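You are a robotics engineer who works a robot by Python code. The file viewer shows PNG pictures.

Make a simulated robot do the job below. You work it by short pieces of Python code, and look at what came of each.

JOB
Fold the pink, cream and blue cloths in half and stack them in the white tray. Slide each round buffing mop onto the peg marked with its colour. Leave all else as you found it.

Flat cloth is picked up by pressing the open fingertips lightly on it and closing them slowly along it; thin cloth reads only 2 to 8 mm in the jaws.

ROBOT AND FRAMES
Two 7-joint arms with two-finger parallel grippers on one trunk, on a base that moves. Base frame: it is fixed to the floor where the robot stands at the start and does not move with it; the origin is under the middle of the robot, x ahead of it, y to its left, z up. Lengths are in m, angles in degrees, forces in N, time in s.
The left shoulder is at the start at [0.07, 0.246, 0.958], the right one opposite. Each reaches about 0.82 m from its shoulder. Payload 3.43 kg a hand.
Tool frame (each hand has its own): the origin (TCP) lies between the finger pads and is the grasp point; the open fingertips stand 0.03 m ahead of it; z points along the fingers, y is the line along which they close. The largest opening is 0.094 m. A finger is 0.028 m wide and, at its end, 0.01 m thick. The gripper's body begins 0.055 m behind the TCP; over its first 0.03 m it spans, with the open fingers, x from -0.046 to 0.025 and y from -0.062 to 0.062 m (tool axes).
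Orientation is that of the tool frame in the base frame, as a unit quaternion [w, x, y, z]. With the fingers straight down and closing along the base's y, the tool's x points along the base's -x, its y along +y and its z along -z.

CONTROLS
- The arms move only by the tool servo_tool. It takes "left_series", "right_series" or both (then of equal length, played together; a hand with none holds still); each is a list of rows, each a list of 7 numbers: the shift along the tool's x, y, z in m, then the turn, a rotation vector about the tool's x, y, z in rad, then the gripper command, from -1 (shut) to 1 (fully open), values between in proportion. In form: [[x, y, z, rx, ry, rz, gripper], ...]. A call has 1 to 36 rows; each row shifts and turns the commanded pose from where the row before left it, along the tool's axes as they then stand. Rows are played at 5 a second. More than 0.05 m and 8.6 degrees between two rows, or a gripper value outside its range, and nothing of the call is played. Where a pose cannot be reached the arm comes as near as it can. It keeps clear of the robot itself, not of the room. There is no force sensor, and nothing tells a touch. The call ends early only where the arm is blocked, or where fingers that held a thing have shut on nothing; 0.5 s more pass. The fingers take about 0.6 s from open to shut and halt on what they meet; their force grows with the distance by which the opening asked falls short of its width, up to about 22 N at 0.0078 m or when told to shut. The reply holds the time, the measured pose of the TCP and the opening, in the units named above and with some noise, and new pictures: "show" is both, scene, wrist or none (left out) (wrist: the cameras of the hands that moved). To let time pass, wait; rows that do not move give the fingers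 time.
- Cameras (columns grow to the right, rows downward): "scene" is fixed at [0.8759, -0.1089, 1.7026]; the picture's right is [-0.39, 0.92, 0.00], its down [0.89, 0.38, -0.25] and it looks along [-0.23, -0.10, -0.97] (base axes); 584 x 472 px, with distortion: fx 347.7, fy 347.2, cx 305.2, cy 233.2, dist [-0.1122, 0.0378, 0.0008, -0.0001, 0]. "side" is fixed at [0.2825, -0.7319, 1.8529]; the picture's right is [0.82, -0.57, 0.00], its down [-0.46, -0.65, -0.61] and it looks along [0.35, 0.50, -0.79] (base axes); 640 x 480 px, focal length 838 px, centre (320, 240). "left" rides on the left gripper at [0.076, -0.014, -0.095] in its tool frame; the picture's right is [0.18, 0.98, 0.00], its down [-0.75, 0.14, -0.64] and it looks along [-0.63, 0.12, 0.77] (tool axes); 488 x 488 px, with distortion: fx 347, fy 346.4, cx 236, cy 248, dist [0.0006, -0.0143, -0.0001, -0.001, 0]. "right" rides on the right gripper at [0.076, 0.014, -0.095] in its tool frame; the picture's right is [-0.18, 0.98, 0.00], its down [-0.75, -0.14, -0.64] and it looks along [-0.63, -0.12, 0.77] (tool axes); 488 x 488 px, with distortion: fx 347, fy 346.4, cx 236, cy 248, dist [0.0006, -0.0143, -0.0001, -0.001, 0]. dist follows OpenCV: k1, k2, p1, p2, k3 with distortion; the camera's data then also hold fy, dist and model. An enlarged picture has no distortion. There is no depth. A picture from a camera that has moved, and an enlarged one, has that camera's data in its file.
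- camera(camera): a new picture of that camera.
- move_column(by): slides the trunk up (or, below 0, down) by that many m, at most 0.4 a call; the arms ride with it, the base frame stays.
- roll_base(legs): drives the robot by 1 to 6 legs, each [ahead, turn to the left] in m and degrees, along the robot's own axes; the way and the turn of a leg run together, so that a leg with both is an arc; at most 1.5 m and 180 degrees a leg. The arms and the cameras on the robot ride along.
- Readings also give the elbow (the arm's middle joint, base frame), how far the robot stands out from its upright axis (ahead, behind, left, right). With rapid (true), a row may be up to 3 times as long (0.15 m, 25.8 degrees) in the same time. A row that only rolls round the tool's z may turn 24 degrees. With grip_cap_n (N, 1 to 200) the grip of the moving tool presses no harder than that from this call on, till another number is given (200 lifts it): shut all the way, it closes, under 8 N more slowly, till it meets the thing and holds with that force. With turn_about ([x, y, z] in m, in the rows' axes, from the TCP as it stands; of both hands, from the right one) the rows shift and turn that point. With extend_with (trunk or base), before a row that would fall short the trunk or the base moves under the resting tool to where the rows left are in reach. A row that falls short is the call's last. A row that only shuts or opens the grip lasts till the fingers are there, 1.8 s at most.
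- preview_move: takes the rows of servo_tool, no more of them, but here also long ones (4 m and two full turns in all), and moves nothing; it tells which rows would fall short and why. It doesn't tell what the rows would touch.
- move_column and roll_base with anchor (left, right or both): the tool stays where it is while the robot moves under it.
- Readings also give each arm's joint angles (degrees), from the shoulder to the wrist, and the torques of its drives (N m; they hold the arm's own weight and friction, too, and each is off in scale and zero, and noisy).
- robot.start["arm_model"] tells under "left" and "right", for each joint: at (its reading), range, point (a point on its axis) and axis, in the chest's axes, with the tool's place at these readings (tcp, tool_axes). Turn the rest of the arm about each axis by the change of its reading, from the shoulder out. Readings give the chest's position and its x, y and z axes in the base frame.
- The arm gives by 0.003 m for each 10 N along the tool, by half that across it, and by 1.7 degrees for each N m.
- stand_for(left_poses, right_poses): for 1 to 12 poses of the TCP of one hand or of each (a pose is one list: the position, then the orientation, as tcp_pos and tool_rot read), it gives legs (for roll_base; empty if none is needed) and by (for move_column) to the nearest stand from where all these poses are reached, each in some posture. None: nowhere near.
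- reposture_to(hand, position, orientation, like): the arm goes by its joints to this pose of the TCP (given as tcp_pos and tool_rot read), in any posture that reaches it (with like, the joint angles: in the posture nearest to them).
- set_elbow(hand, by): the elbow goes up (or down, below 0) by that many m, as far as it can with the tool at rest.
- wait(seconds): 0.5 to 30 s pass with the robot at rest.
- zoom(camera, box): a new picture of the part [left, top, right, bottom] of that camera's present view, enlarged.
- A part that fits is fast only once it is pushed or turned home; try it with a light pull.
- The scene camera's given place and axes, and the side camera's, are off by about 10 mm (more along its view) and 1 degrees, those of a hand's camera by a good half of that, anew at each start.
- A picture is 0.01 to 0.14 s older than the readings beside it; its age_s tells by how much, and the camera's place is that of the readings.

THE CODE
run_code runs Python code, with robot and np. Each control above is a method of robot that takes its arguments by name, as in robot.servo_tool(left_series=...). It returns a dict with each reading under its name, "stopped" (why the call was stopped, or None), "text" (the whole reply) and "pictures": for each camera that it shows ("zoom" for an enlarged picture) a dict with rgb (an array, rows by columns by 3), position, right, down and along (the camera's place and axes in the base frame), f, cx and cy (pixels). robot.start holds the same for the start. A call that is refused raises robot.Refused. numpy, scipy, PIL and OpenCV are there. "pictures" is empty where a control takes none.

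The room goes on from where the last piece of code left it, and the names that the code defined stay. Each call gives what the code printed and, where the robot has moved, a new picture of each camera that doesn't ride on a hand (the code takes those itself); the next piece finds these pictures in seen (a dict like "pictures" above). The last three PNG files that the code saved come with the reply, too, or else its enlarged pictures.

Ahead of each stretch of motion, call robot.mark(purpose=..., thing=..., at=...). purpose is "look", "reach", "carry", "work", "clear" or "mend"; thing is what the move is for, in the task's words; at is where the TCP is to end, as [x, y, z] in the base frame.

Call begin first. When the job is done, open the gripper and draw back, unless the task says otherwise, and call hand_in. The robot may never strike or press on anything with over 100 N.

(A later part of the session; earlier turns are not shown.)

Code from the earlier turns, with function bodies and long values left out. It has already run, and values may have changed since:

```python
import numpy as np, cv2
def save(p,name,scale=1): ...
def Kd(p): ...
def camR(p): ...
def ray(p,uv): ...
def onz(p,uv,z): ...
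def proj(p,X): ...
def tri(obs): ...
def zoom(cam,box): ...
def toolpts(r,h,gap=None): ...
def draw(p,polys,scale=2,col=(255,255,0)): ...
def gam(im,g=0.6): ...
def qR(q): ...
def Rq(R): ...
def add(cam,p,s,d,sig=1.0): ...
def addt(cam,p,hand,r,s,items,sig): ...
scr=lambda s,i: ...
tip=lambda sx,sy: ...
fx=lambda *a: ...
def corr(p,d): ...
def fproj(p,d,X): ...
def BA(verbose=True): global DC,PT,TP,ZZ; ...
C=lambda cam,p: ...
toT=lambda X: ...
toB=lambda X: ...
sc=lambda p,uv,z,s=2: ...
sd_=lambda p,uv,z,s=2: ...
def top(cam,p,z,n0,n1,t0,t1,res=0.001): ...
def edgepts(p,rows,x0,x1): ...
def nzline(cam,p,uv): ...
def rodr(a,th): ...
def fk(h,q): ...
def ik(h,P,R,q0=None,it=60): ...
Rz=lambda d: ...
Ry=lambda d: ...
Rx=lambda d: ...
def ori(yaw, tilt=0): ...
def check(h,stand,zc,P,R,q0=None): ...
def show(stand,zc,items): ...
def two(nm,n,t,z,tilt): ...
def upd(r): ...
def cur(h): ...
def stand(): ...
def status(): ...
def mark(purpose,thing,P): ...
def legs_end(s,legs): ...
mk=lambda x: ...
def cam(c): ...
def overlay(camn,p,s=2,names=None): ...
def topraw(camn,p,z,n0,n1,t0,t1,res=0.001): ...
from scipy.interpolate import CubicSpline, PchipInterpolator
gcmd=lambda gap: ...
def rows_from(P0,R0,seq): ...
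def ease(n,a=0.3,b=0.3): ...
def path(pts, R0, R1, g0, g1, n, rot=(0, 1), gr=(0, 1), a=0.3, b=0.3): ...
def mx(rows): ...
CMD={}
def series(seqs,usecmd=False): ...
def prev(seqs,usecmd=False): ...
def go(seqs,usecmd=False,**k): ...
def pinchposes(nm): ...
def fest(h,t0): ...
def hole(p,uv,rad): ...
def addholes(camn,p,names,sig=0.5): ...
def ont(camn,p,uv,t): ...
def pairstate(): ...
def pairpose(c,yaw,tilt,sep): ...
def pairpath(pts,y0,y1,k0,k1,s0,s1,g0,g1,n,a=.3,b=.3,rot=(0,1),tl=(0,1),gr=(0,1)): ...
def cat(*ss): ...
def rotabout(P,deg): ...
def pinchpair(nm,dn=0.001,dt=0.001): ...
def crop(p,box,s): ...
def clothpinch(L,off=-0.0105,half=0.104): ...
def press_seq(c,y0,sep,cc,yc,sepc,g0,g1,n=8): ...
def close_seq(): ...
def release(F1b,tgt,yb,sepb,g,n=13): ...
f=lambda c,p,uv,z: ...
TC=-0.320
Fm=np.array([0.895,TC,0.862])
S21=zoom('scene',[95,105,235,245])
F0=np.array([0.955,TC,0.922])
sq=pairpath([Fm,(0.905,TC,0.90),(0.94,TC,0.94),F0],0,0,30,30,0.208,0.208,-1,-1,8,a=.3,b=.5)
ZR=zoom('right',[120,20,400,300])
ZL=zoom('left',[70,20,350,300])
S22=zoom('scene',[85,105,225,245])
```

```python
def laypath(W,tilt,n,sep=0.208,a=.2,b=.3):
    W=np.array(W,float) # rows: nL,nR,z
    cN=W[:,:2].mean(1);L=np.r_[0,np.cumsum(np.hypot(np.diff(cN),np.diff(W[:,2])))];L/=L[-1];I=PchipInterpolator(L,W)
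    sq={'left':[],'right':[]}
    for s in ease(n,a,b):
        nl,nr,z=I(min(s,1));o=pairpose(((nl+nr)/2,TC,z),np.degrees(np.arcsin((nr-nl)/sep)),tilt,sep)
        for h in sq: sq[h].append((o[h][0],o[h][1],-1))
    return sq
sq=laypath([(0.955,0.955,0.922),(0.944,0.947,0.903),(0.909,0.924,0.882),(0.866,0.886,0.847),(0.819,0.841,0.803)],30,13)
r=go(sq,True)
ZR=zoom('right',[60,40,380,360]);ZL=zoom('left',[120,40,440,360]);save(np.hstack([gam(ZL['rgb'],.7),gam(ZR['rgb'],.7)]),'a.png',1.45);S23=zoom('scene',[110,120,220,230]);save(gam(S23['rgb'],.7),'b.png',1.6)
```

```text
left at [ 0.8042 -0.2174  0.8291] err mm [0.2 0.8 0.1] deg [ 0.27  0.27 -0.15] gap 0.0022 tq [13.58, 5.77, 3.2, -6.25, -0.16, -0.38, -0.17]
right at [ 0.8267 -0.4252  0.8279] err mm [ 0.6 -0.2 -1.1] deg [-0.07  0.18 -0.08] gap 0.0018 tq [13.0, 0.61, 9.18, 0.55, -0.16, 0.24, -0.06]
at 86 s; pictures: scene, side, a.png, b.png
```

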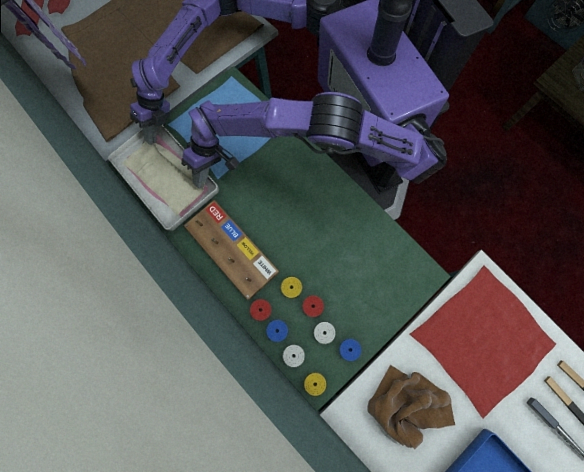

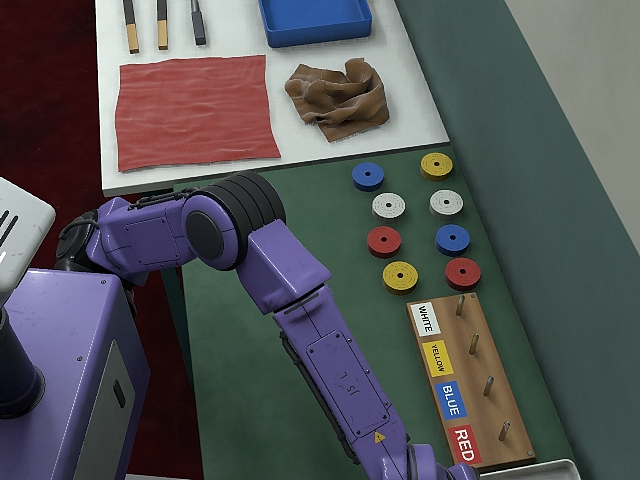

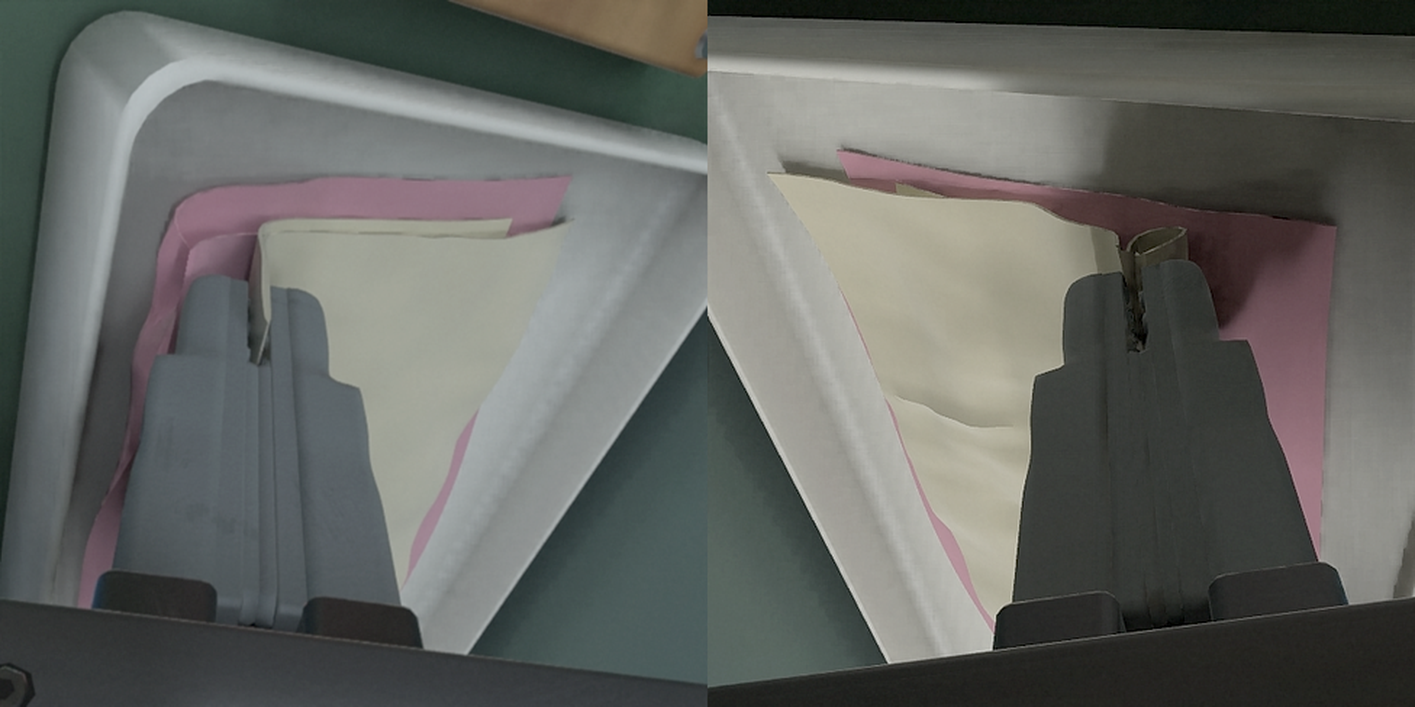

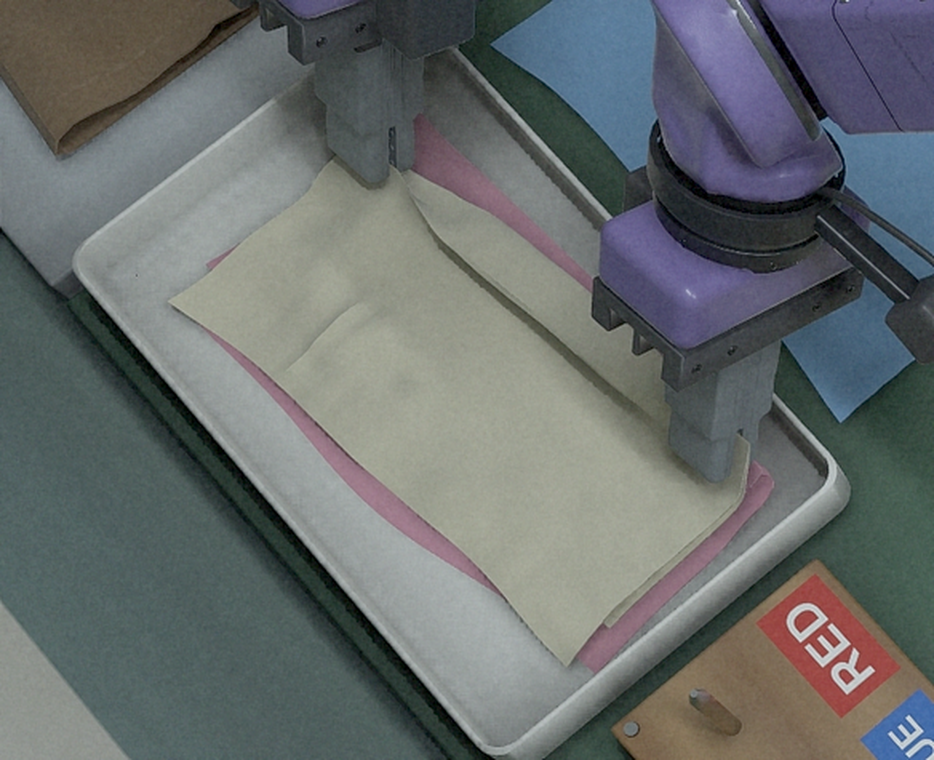

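```python
print('L top',f('left',ZL,(575,219),0.792),'L bottom',f('left',ZL,(511,218),0.790),sc(S23,(567,667),0.792,1.6),sc(S23,(610,628),0.79,1.6))
print('R top',f('right',ZR,(62,173),0.792),'R bottom',f('right',ZR,(189,183),0.790),sc(S23,(167,301),0.792,1.6))
print('pink R top',f('right',ZR,(130,149),0.788),'pink fold R',f('right',ZR,(630,226),0.788),'pink L',f('left',ZL,(571,177),0.786),f('left',ZL,(175,205),0.788))
print('loop',f('right',ZR,(480,228),0.793))
save(gam(top('scene',S23,0.791,0.775,0.974,-0.48,-0.155,0.0003),.8),'a.png')
```

```text
L top [ 0.9178 -0.1884  0.792 ] L bottom [ 0.8967 -0.1904  0.79  ] [ 0.923  -0.1884  0.792 ] [ 0.8994 -0.1907  0.79  ]
R top [ 0.9457 -0.439   0.792 ] R bottom [ 0.9078 -0.4401  0.79  ] [ 0.9492 -0.4379  0.792 ]
pink R top [ 0.9248 -0.445   0.788 ] pink fold R [ 0.814  -0.4428  0.788 ] pink L [ 0.9166 -0.1803  0.786 ] [ 0.8087 -0.1947  0.788 ]
loop [ 0.8384 -0.4413  0.793 ]
at 86 s; pictures: a.png
```

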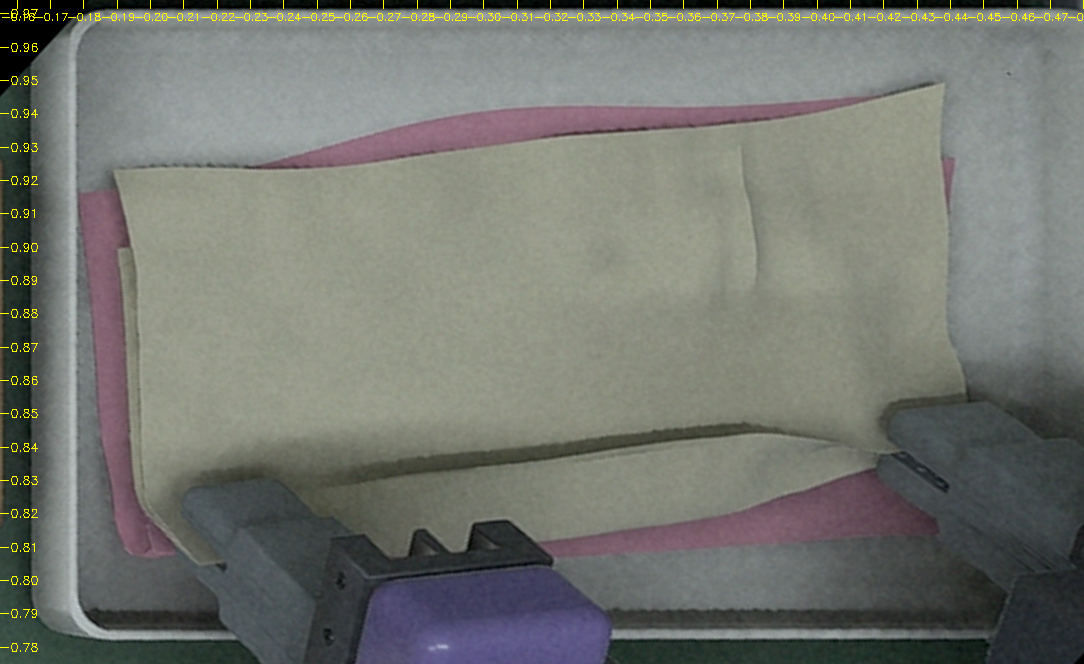

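```python
P0,R0=CMD['right'];Rv=Rz(5)@ori(90,0)
Pn=np.array([0.832,-0.415,0.855])
s=[(P0-0.003*R0[:,2],R0,gcmd(0.014)),(P0-0.009*R0[:,2],R0,gcmd(0.016))]
s+=path([s[-1][0],P0-0.025*R0[:,2],Pn],R0,Rv,gcmd(0.016),gcmd(0.04),6,rot=(.1,1),gr=(.2,.8))
mark('mend','cream cloth',Pn)
r=go({'right':s},True)
ZR=zoom('right',[110,30,390,310]);ZL=zoom('left',[120,40,440,360]);save(np.hstack([gam(ZL['rgb'],.7),gam(ZR['rgb'],.7)]),'a.png',1.45);S24=zoom('scene',[110,120,220,230]);save(gam(S24['rgb'],.7),'b.png',1.6)
```

```text
right at [ 0.8326 -0.415   0.8545] err mm [ 0.6  0.  -0.5] deg [0.12 0.2  0.16] gap 0.0407 tq [14.99, -0.16, 6.48, -0.44, -0.01, -0.05, -0.07]
at 88 s; pictures: scene, side, a.png, b.png
```

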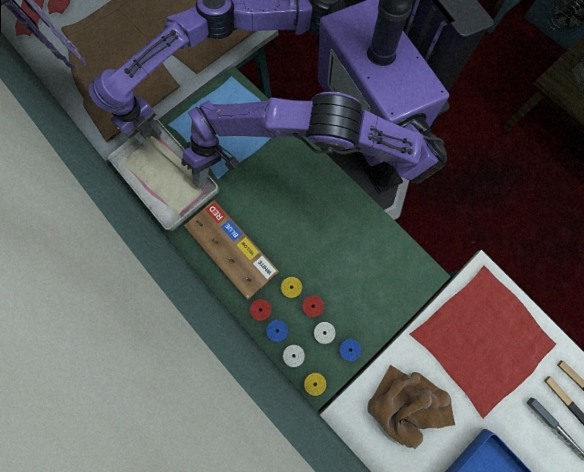

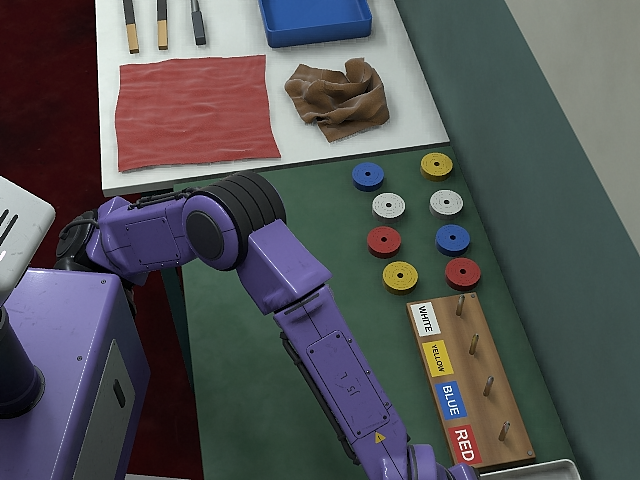

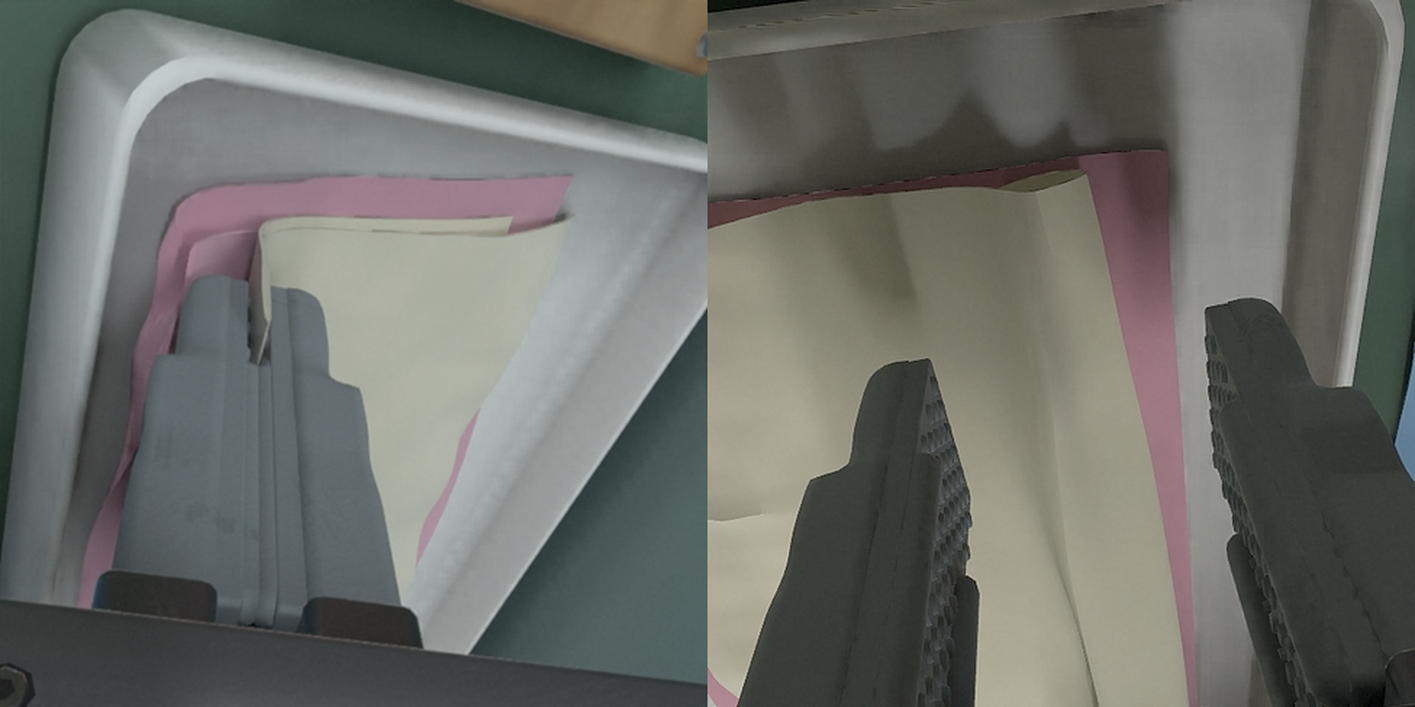

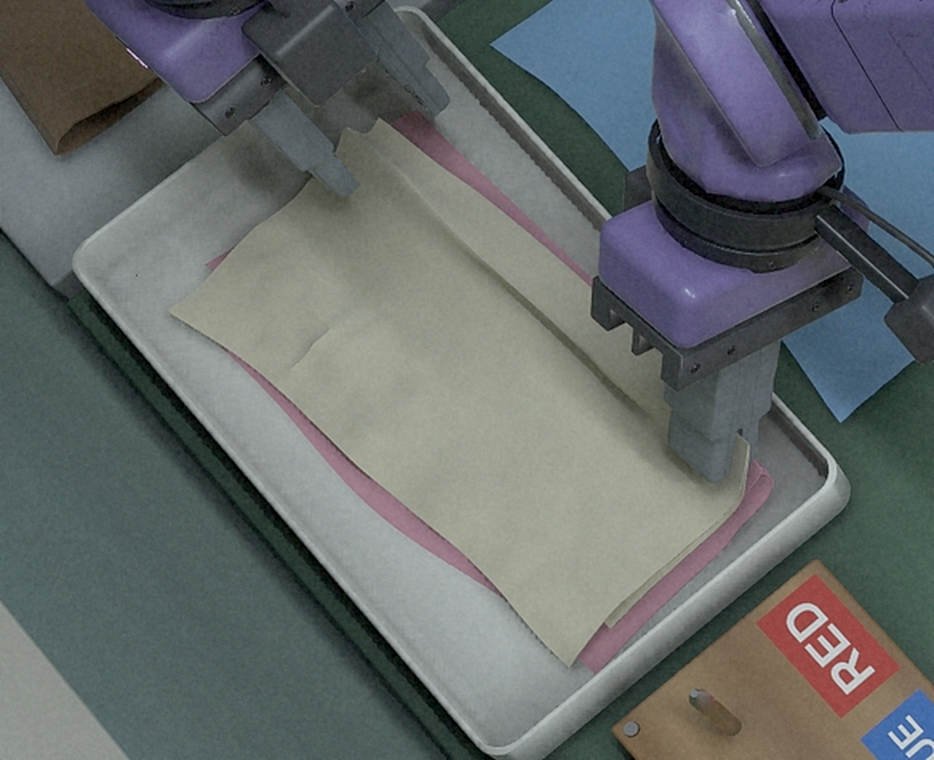

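```python
R25=cam('right');ZR2=zoom('right',[170,60,330,160]);S25=zoom('scene',[132,122,182,172])
save(gam(ZR2['rgb'],.7),'a.png',2);save(gam(S25['rgb'],.7),'b.png',1.8);save(gam(R25['rgb'],.7),'c.png',2)
```

```text
at 88 s; pictures: a.png, b.png, c.png
```

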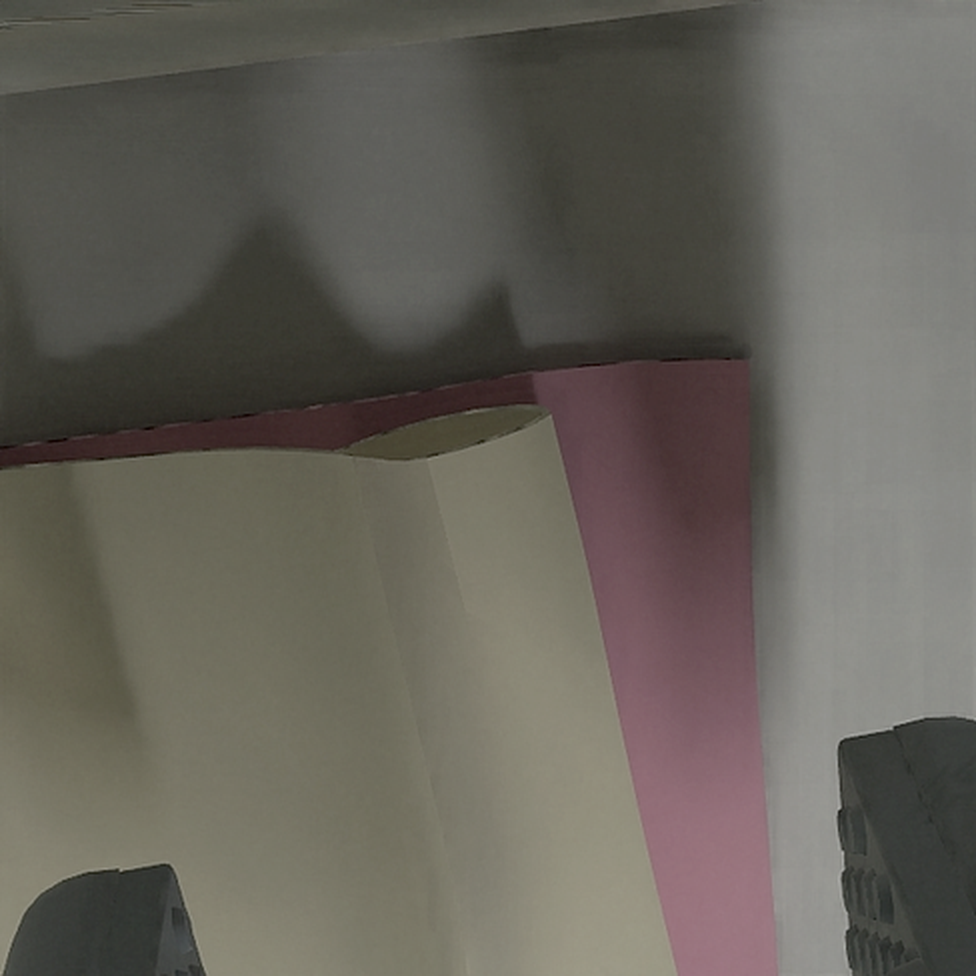

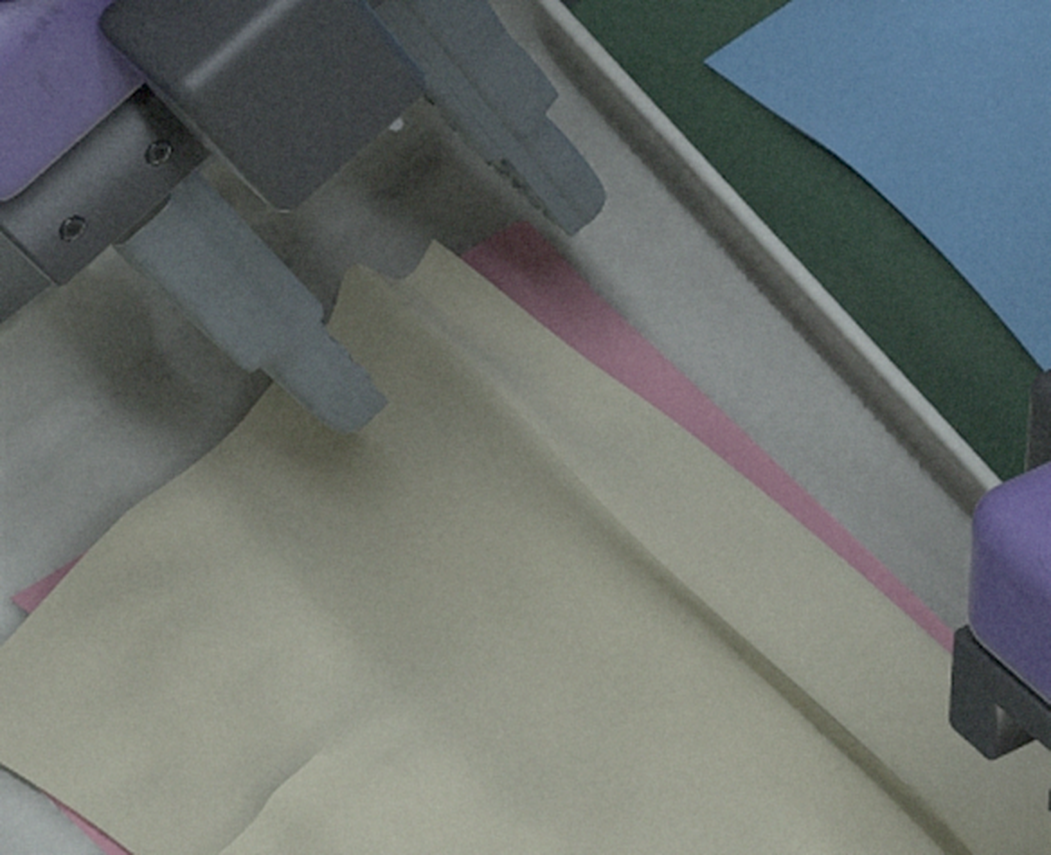

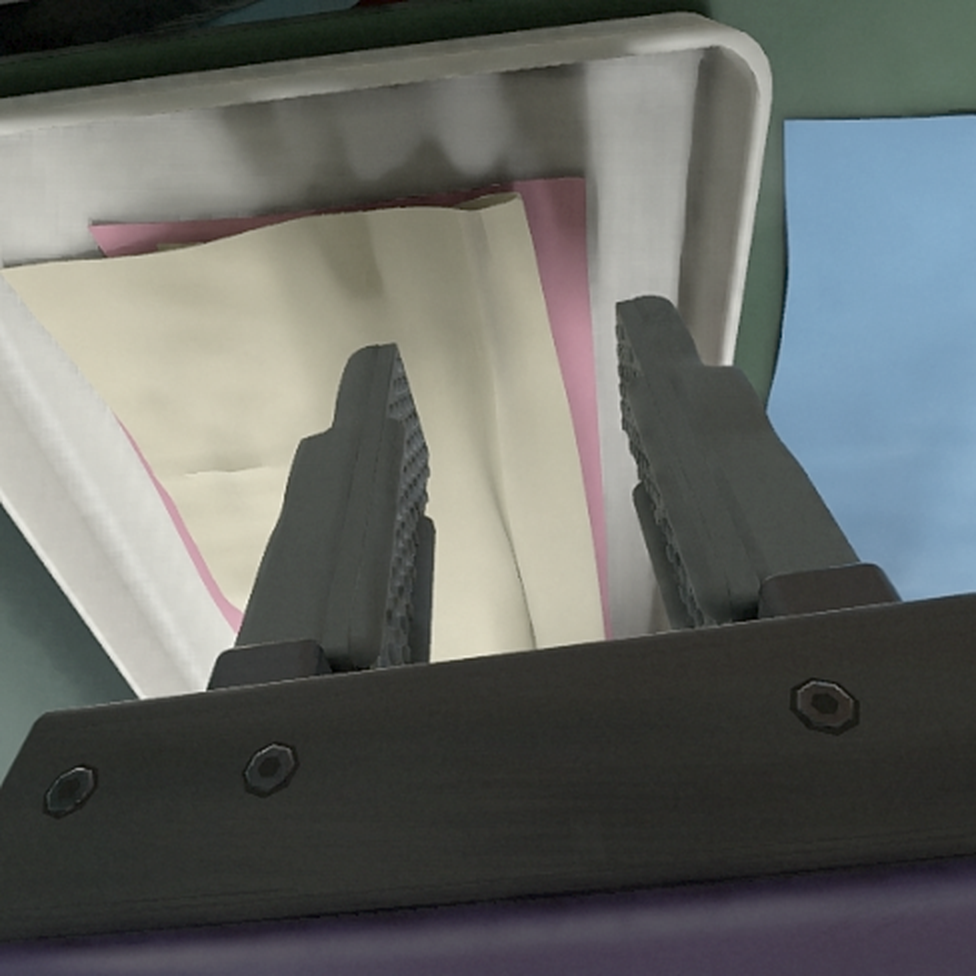

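```python
P0,R0=CMD['left'];Rv=Rz(2)@ori(-90,8)
Pn=np.array([0.835,-0.216,0.862])-0.03*Rv[:,2]
s=path([P0,Pn],R0,Rv,-1,-1,7)
mark('mend','cream cloth',Pn)
r=go({'left':s},True)
R26=cam('right');L26=cam('left');save(np.hstack([gam(L26['rgb'],.7),gam(R26['rgb'],.7)]),'a.png',1.45);S26=zoom('scene',[110,120,220,230]);save(gam(S26['rgb'],.7),'b.png',1.6)
```

```text
left at [ 0.8305 -0.2162  0.8917] err mm [-0.3 -0.  -0. ] deg [0.12 0.18 0.31] gap 0.0022 tq [16.3, 4.84, 5.43, -5.64, 0.12, -0.31, -0.07]
at 90 s; pictures: scene, side, a.png, b.png
```

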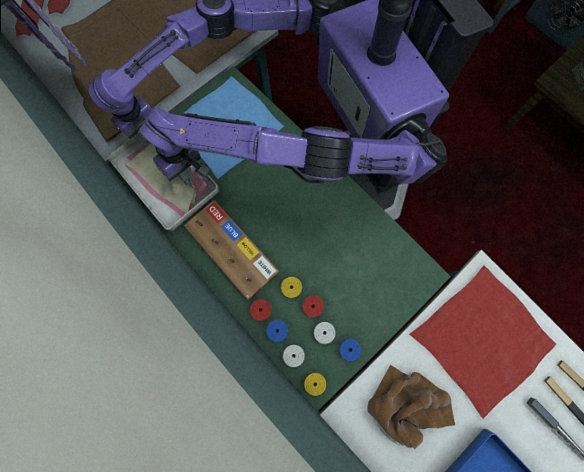

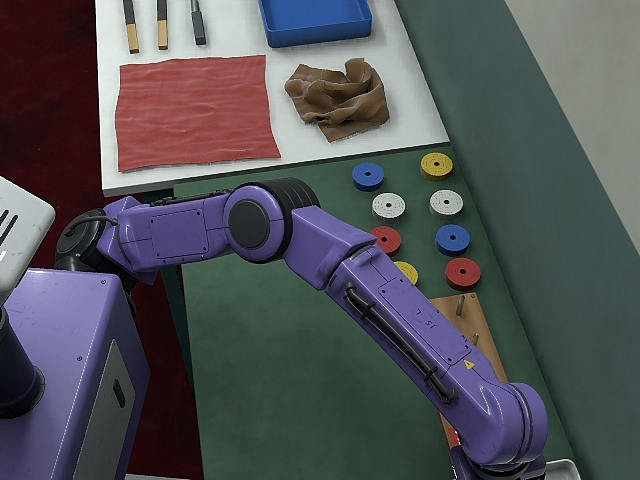

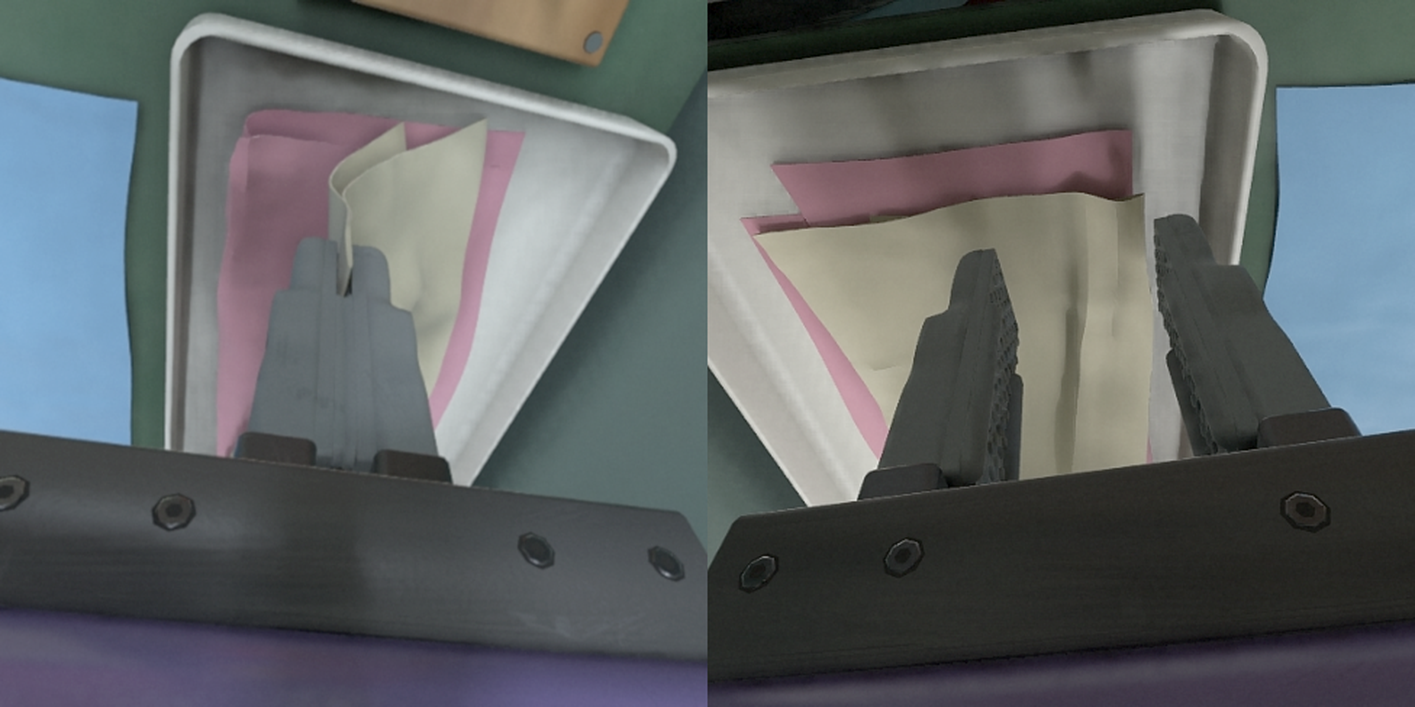

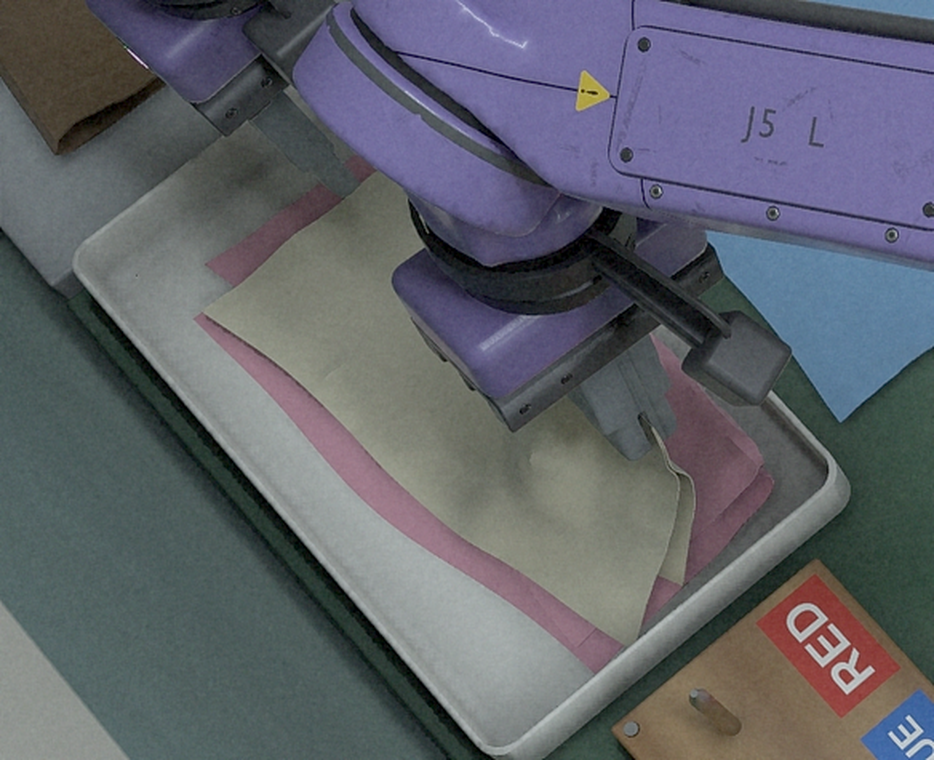

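```python
status()
R27=cam('right');ZR=zoom('right',[150,90,380,320]);save(gam(ZR['rgb'],.7),'a.png',2)
g_=lambda c,p,uv,z,s:toT(onz(C(c,p),np.array(uv)/s,z))
print('R top',g_('right',R26,(755-707,235),0.792,1.45),'R bottom',g_('right',R26,(876-707,216),0.790,1.45),'fold',g_('right',R26,(1144-707,194),0.797,1.45))
print('pink R top',g_('right',R26,(771-707,165),0.788,1.45),'pink R bottom',g_('right',R26,(740-707,218),0.786,1.45),'pink fold',g_('right',R26,(1132-707,130),0.788,1.45))
print('L top',g_('left',L26,(487,118),0.792,1.45),'L bottom',g_('left',L26,(404,122),0.790,1.45))
```

```text
t 90.0 stand [  0.2599  -0.0508 -15.8857   0.9592]
left [ 0.8305 -0.2162  0.8917] z-axis [ 0.136  0.008 -0.991] yaw -87.7 gap 0.0022 [126.5, -4.4, 47.8, 58.0, -15.1, -91.1, -0.7] [16.3, 4.84, 5.43, -5.64, 0.12, -0.31, -0.07]
right [ 0.8325 -0.415   0.8543] z-axis [-0.003  0.002 -1.   ] yaw 95.2 gap 0.0407 [98.5, 22.1, 89.6, 50.7, -44.5, -120.2, -41.2] [15.57, 0.01, 6.43, -0.55, -0.01, 0.0, -0.11]
R top [ 0.9396 -0.4237  0.792 ] R bottom [ 0.8986 -0.4249  0.79  ] fold [ 0.8124 -0.4258  0.797 ]
pink R top [ 0.9262 -0.4439  0.788 ] pink R bottom [ 0.9456 -0.4277  0.786 ] pink fold [ 0.8148 -0.4422  0.788 ]
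L top [ 0.8957 -0.177   0.792 ] L bottom [ 0.8654 -0.1851  0.79  ]
at 90 s; pictures: a.png
```

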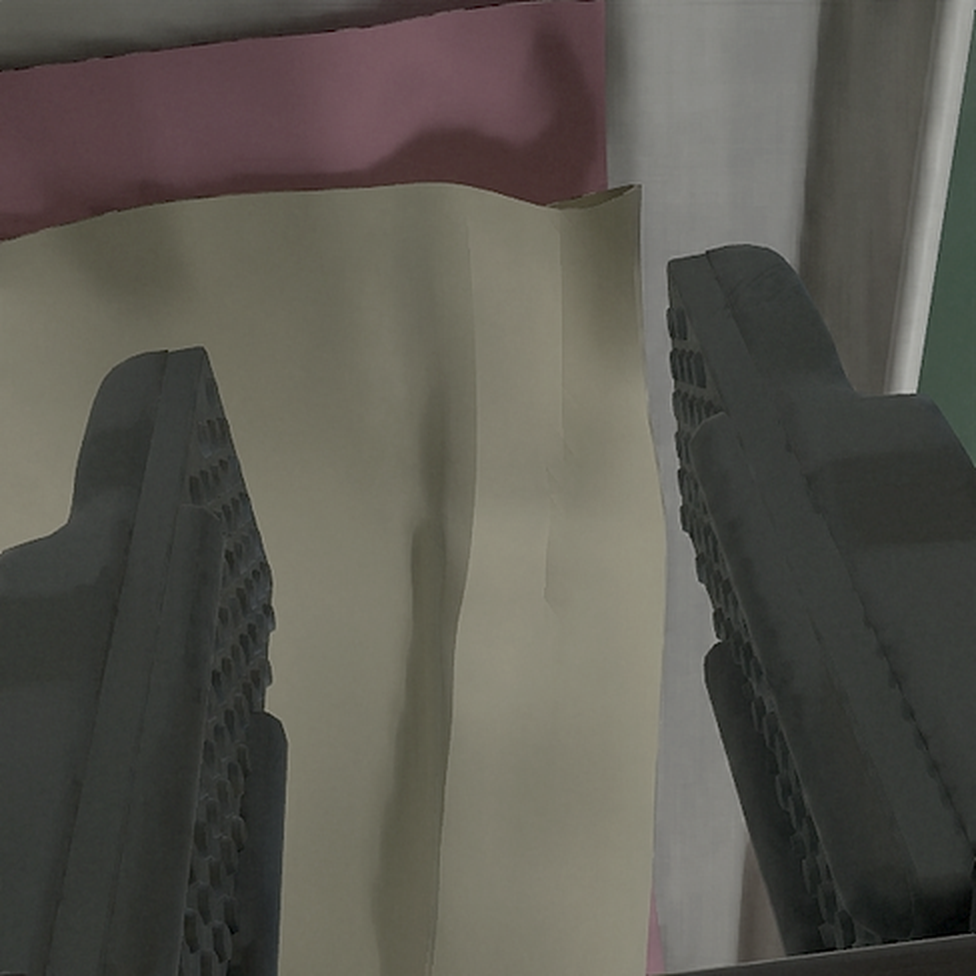

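```python
def epi(c1,p1,uv1,c2,p2,curve):
    curve=np.array(curve,float);best=[]
    for a_,b_ in zip(curve[:-1],curve[1:]):
        for w in np.linspace(0,1,30):
            uv=a_*(1-w)+b_*w;X,e=tri([(C(c1,p1),uv1),(C(c2,p2),uv)]);best.append((e[0],toT(X),uv))
    return min(best,key=lambda b:b[0])
curve=np.array([(0,468),(120,457),(240,448),(340,453),(410,461),(480,443),(552,413)])/2
for uv in[(435,240),(418,262),(402,279),(380,274),(358,264),(342,285),(330,320),(255,405)]:
    e,X,u=epi('scene',S25,np.array(uv)/1.8,'right',ZR2,curve);print(uv,X,round(e,4),u*2)
X,e=tri([(C('right',ZR2),np.array((552,413))/2),(C('scene',S25),np.array((435,240))/1.8)]);print(toT(X),e)
```

```text
(435, 240) [ 0.8292 -0.4428  0.7963] 0.0004 [552. 413.]
(418, 262) [ 0.8337 -0.4416  0.7961] 0.0 [492.4138 437.8276]
(402, 279) [ 0.8378 -0.4409  0.796 ] 0.0 [434.1379 454.7931]
(380, 274) [ 0.8402 -0.4418  0.7993] 0.0 [400.3448 459.8966]
(358, 264) [ 0.8419 -0.4434  0.8029] 0.0 [371.3793 456.5862]
(342, 285) [ 0.8466 -0.4436  0.8008] 0.0 [302.069  451.1034]
(330, 320) [ 0.8523 -0.4429  0.7963] 0.0 [223.4483 449.2414]
(255, 405) [ 0.8707 -0.4419  0.791 ] 0.0017 [  0. 468.]
[ 0.8292 -0.4428  0.7963] [0.0003831768795477566, 0.000383176879547734]
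at 90 s; pictures: none, as the robot has not moved
```

```python
P0,R0=CMD['right'];Rv=Rz(1)@ori(90,0);Pg=np.array([0.8255,-0.404,0.8238])
s=path([P0,(Pg[0],Pg[1],0.845),Pg],R0,Rv,gcmd(0.04),gcmd(0.04),5,a=.3,b=.6,rot=(0,.6))
s+=[(Pg+np.array([d,0,0]),Rv,gcmd(g)) for g,d in((0.03,0.0005),(0.022,0.001),(0.014,0.0015),(0.005,0.002),(0,0.0025))]
s+=[s[-1]]
mark('mend','cream cloth',Pg)
r=go({'right':s},True)
R28=cam('right');save(gam(R28['rgb'],.7),'a.png',2)
```

```text
right at [ 0.8283 -0.4036  0.8236] err mm [ 0.3  0.4 -0.2] deg [-0.04  0.16  0.03] gap 0.005 tq [14.98, 0.1, 6.93, -0.25, 0.08, -0.03, -0.02]
at 99 s; pictures: scene, side, a.png
```

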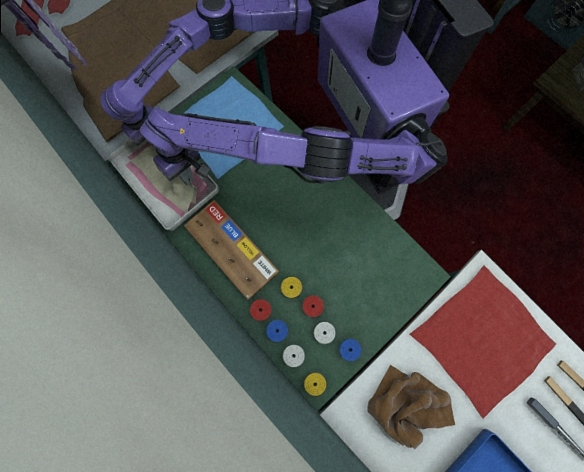

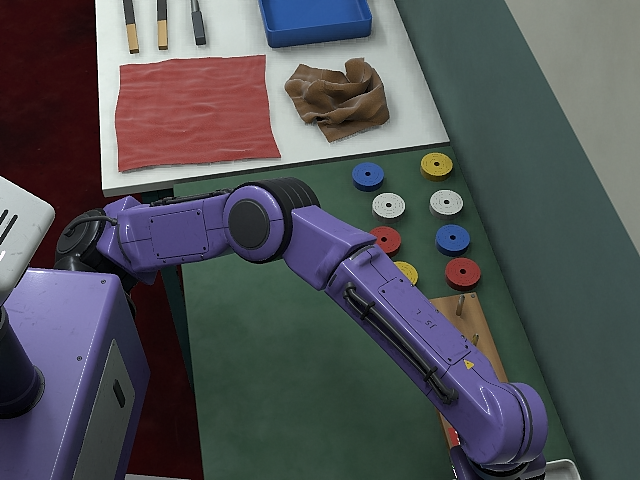

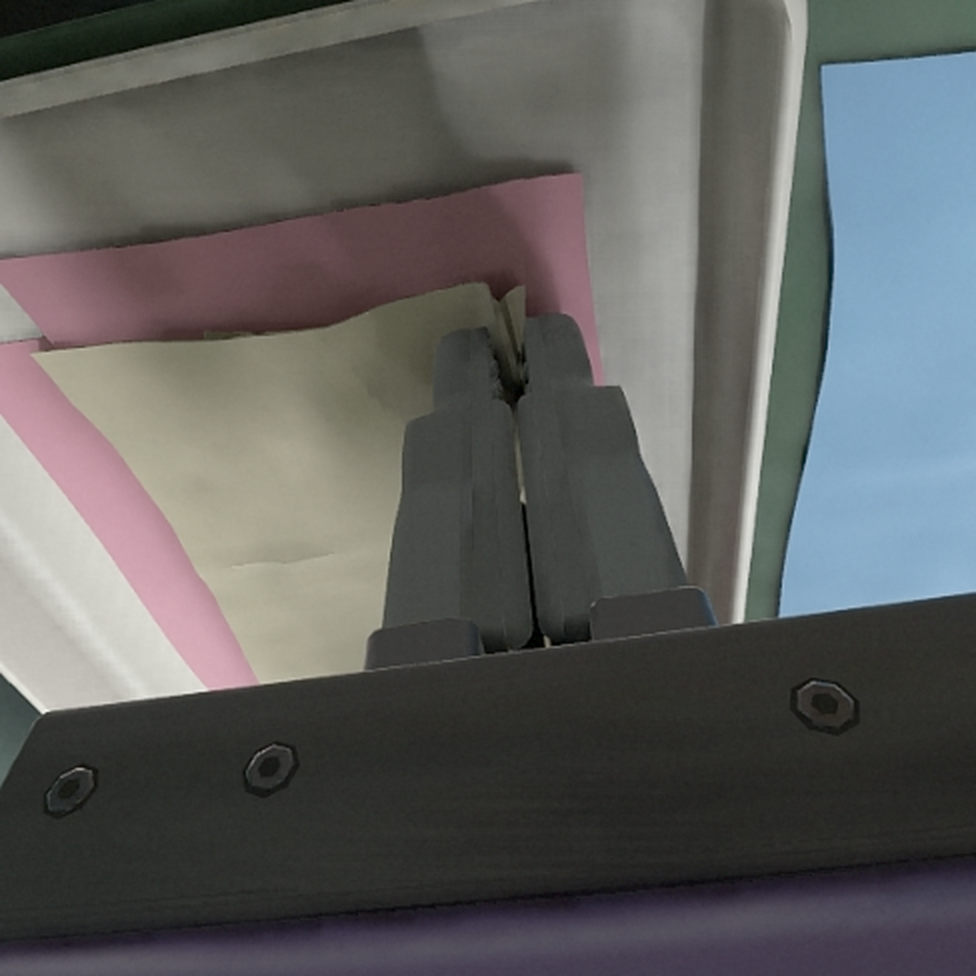

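```python
o=pairpose((0.845,-0.318,0.935),0,0,0.204)
sq={'left':path([CMD['left'][0],CMD['left'][0]+[0.005,0,0.02],o['left'][0]],CMD['left'][1],o['left'][1],-1,-1,10),
    'right':path([CMD['right'][0],CMD['right'][0]+[0.02,0,0.07],o['right'][0]],CMD['right'][1],o['right'][1],-1,-1,10)}
mark('mend','cream cloth',o['left'][0])
r=go(sq,True)
ZR=zoom('right',[130,20,400,290]);ZL=zoom('left',[100,20,370,290]);save(np.hstack([gam(ZL['rgb'],.7),gam(ZR['rgb'],.7)]),'a.png',1.45);S29=zoom('scene',[95,105,235,245]);save(gam(S29['rgb'],.7),'b.png',1.6)
```

```text
left at [ 0.8448 -0.216   0.965 ] err mm [-0.2 -0.  -0. ] deg [0.06 0.1  0.11] gap 0.0022 tq [16.54, 3.62, 2.95, -5.27, 0.11, -0.32, -0.09]
right at [ 0.8438 -0.4195  0.9643] err mm [-1.2  0.5 -0.7] deg [-0.1   0.06  0.11] gap 0.0031 tq [16.19, 1.22, 2.13, -0.59, 0.0, 0.0, 0.03]
at 102 s; pictures: scene, side, a.png, b.png
```

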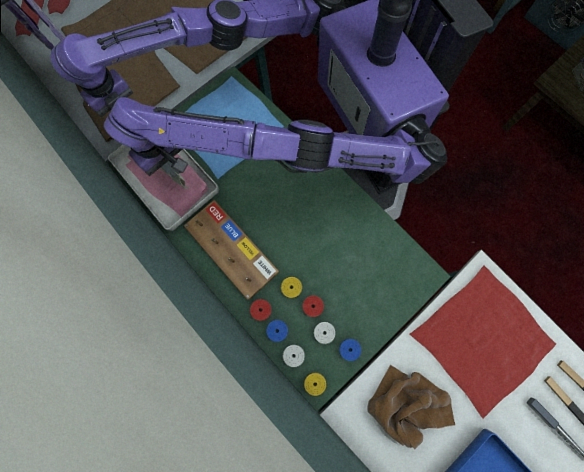

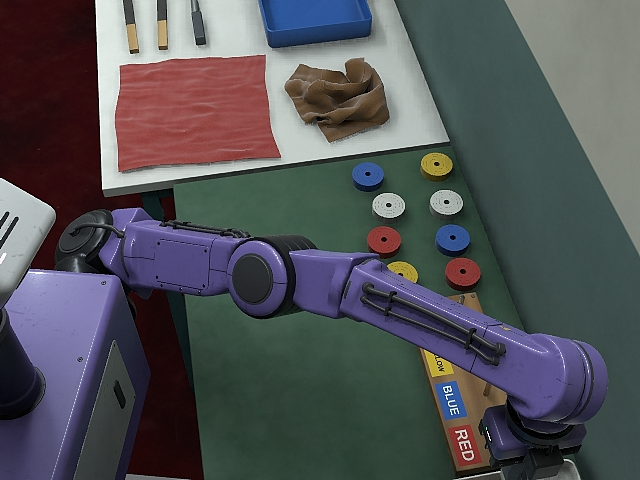

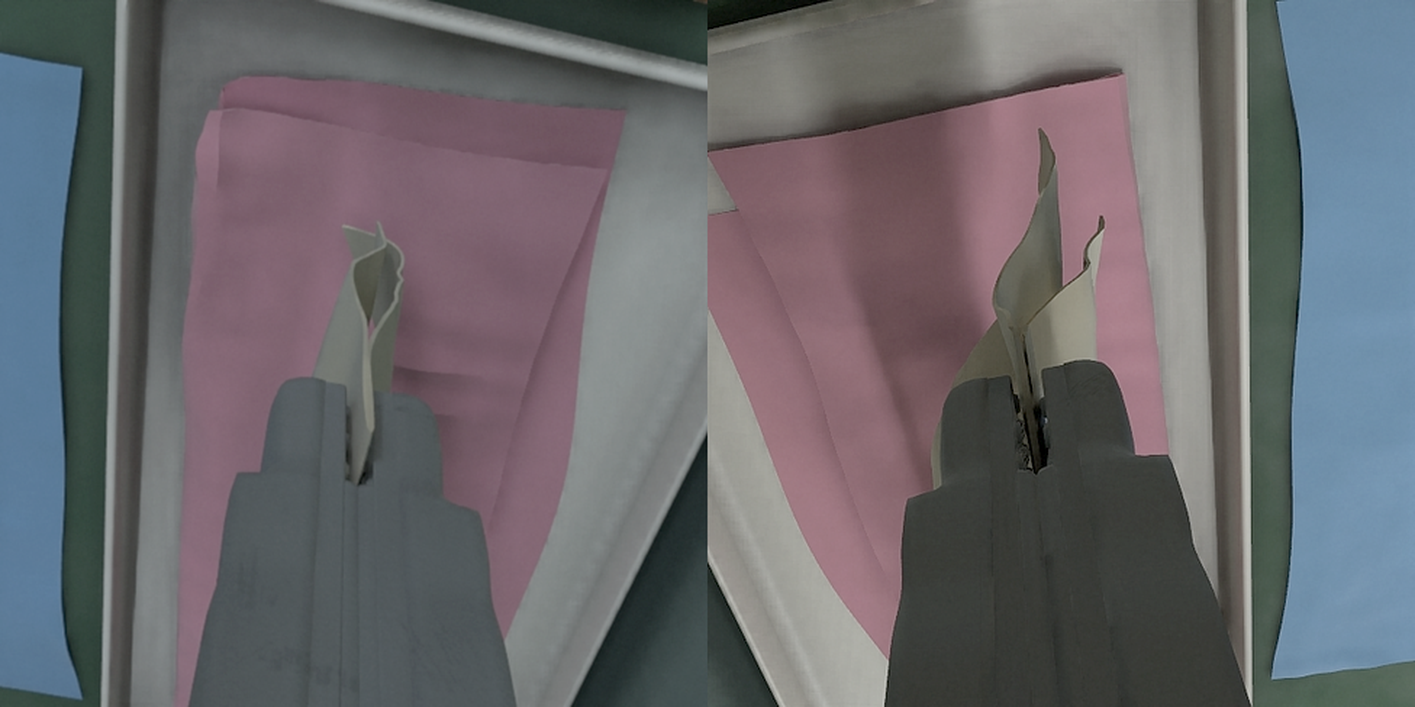

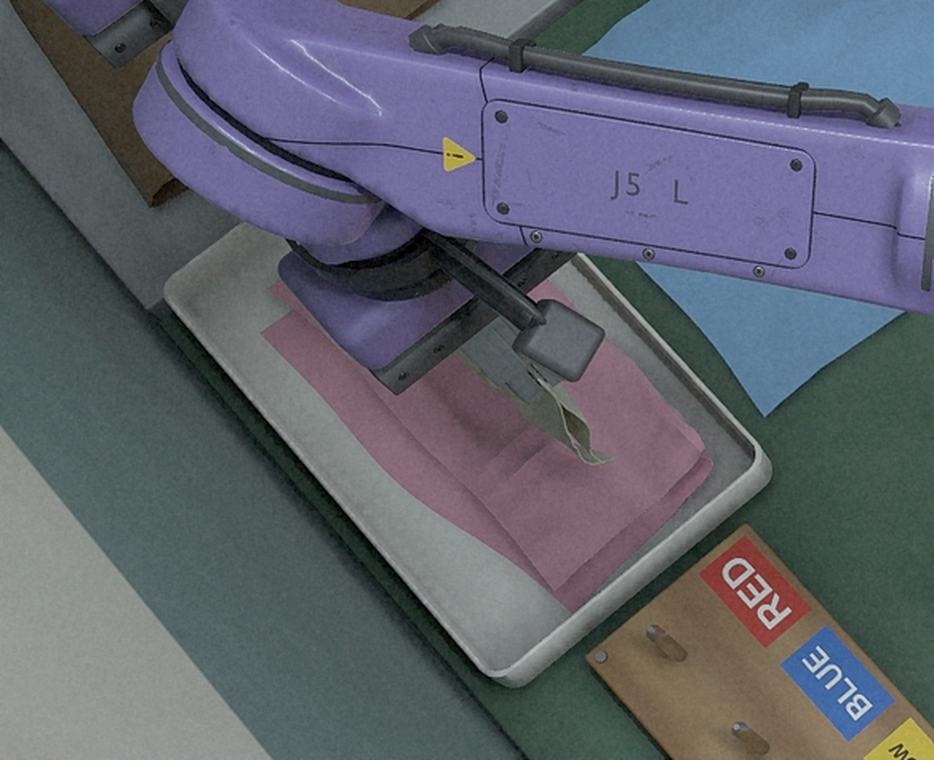

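```python
TT=-0.045
c=np.array([0.845,-0.318,0.935]);F0=np.array([0.775,TT,0.903])
s1=pairpath([c,(0.77,-0.25,0.95),(0.775,-0.08,0.935),F0],0,0,0,0,0.204,0.204,-1,-1,13,a=.3,b=.5)
s2=pairpath([F0,(0.745,TT,0.885),(0.665,TT,0.885),(0.650,TT,0.803)],0,0,0,0,0.204,0.204,-1,-1,12,a=.2,b=.3)
sq=cat(s1,s2)
for i in range(13,25): print(sq['left'][i][0]-[0,0,.03])
prev(sq,True)
```

```text
[0.7716 0.057  0.9011]
[0.7607 0.057  0.8966]
[0.7429 0.057  0.8907]
[0.7251 0.057  0.8846]
[0.7077 0.057  0.8774]
[0.6914 0.057  0.8681]
[0.6768 0.057  0.8563]
[0.6649 0.057  0.8417]
[0.6565 0.057  0.8256]
[0.6523 0.057  0.8132]
[0.6505 0.057  0.8056]
[0.65  0.057 0.803]
{'left_series': (np.float64(0.0378), np.float64(0.0), 25), 'right_series': (np.float64(0.0378), np.float64(0.0), 25)}
every row is in reach
at 102 s; pictures: scene, side
```

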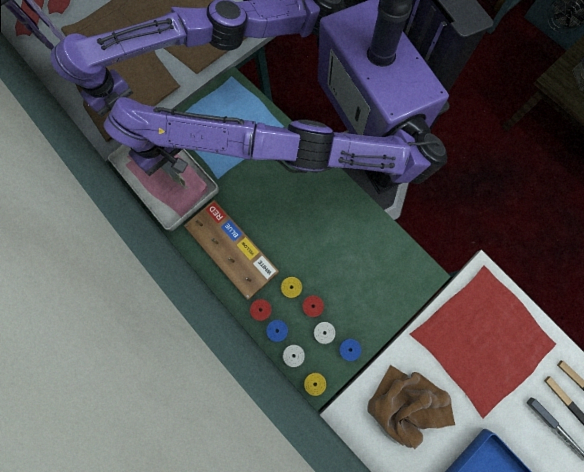

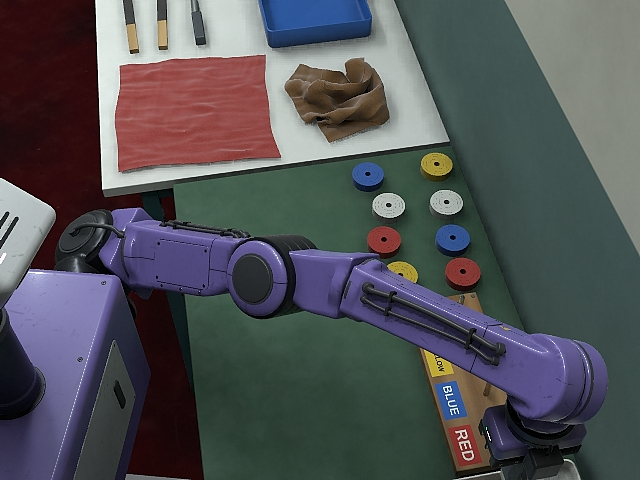

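```python
mark('mend','cream cloth',sq['left'][-1][0])
r=go(sq,True)
L30=cam('left');R30=cam('right');save(np.hstack([gam(L30['rgb'],.8),gam(R30['rgb'],.8)]),'a.png',1.45);S30=zoom('scene',[215,130,355,270]);save(gam(S30['rgb'],.8),'b.png',1.6)
```

```text
left at [0.6499 0.0573 0.8335] err mm [-0.1  0.3  0.5] deg [0.06 0.1  0.21] gap 0.0022 tq [8.12, -2.79, 8.42, -3.27, 0.05, -0.2, -0.16]
right at [ 0.65   -0.1469  0.8329] err mm [ 0.   0.1 -0.1] deg [-0.03  0.16  0.05] gap 0.0031 tq [10.41, 1.17, 7.71, -2.83, -0.08, 0.05, -0.08]
at 107 s; pictures: scene, side, a.png, b.png
```

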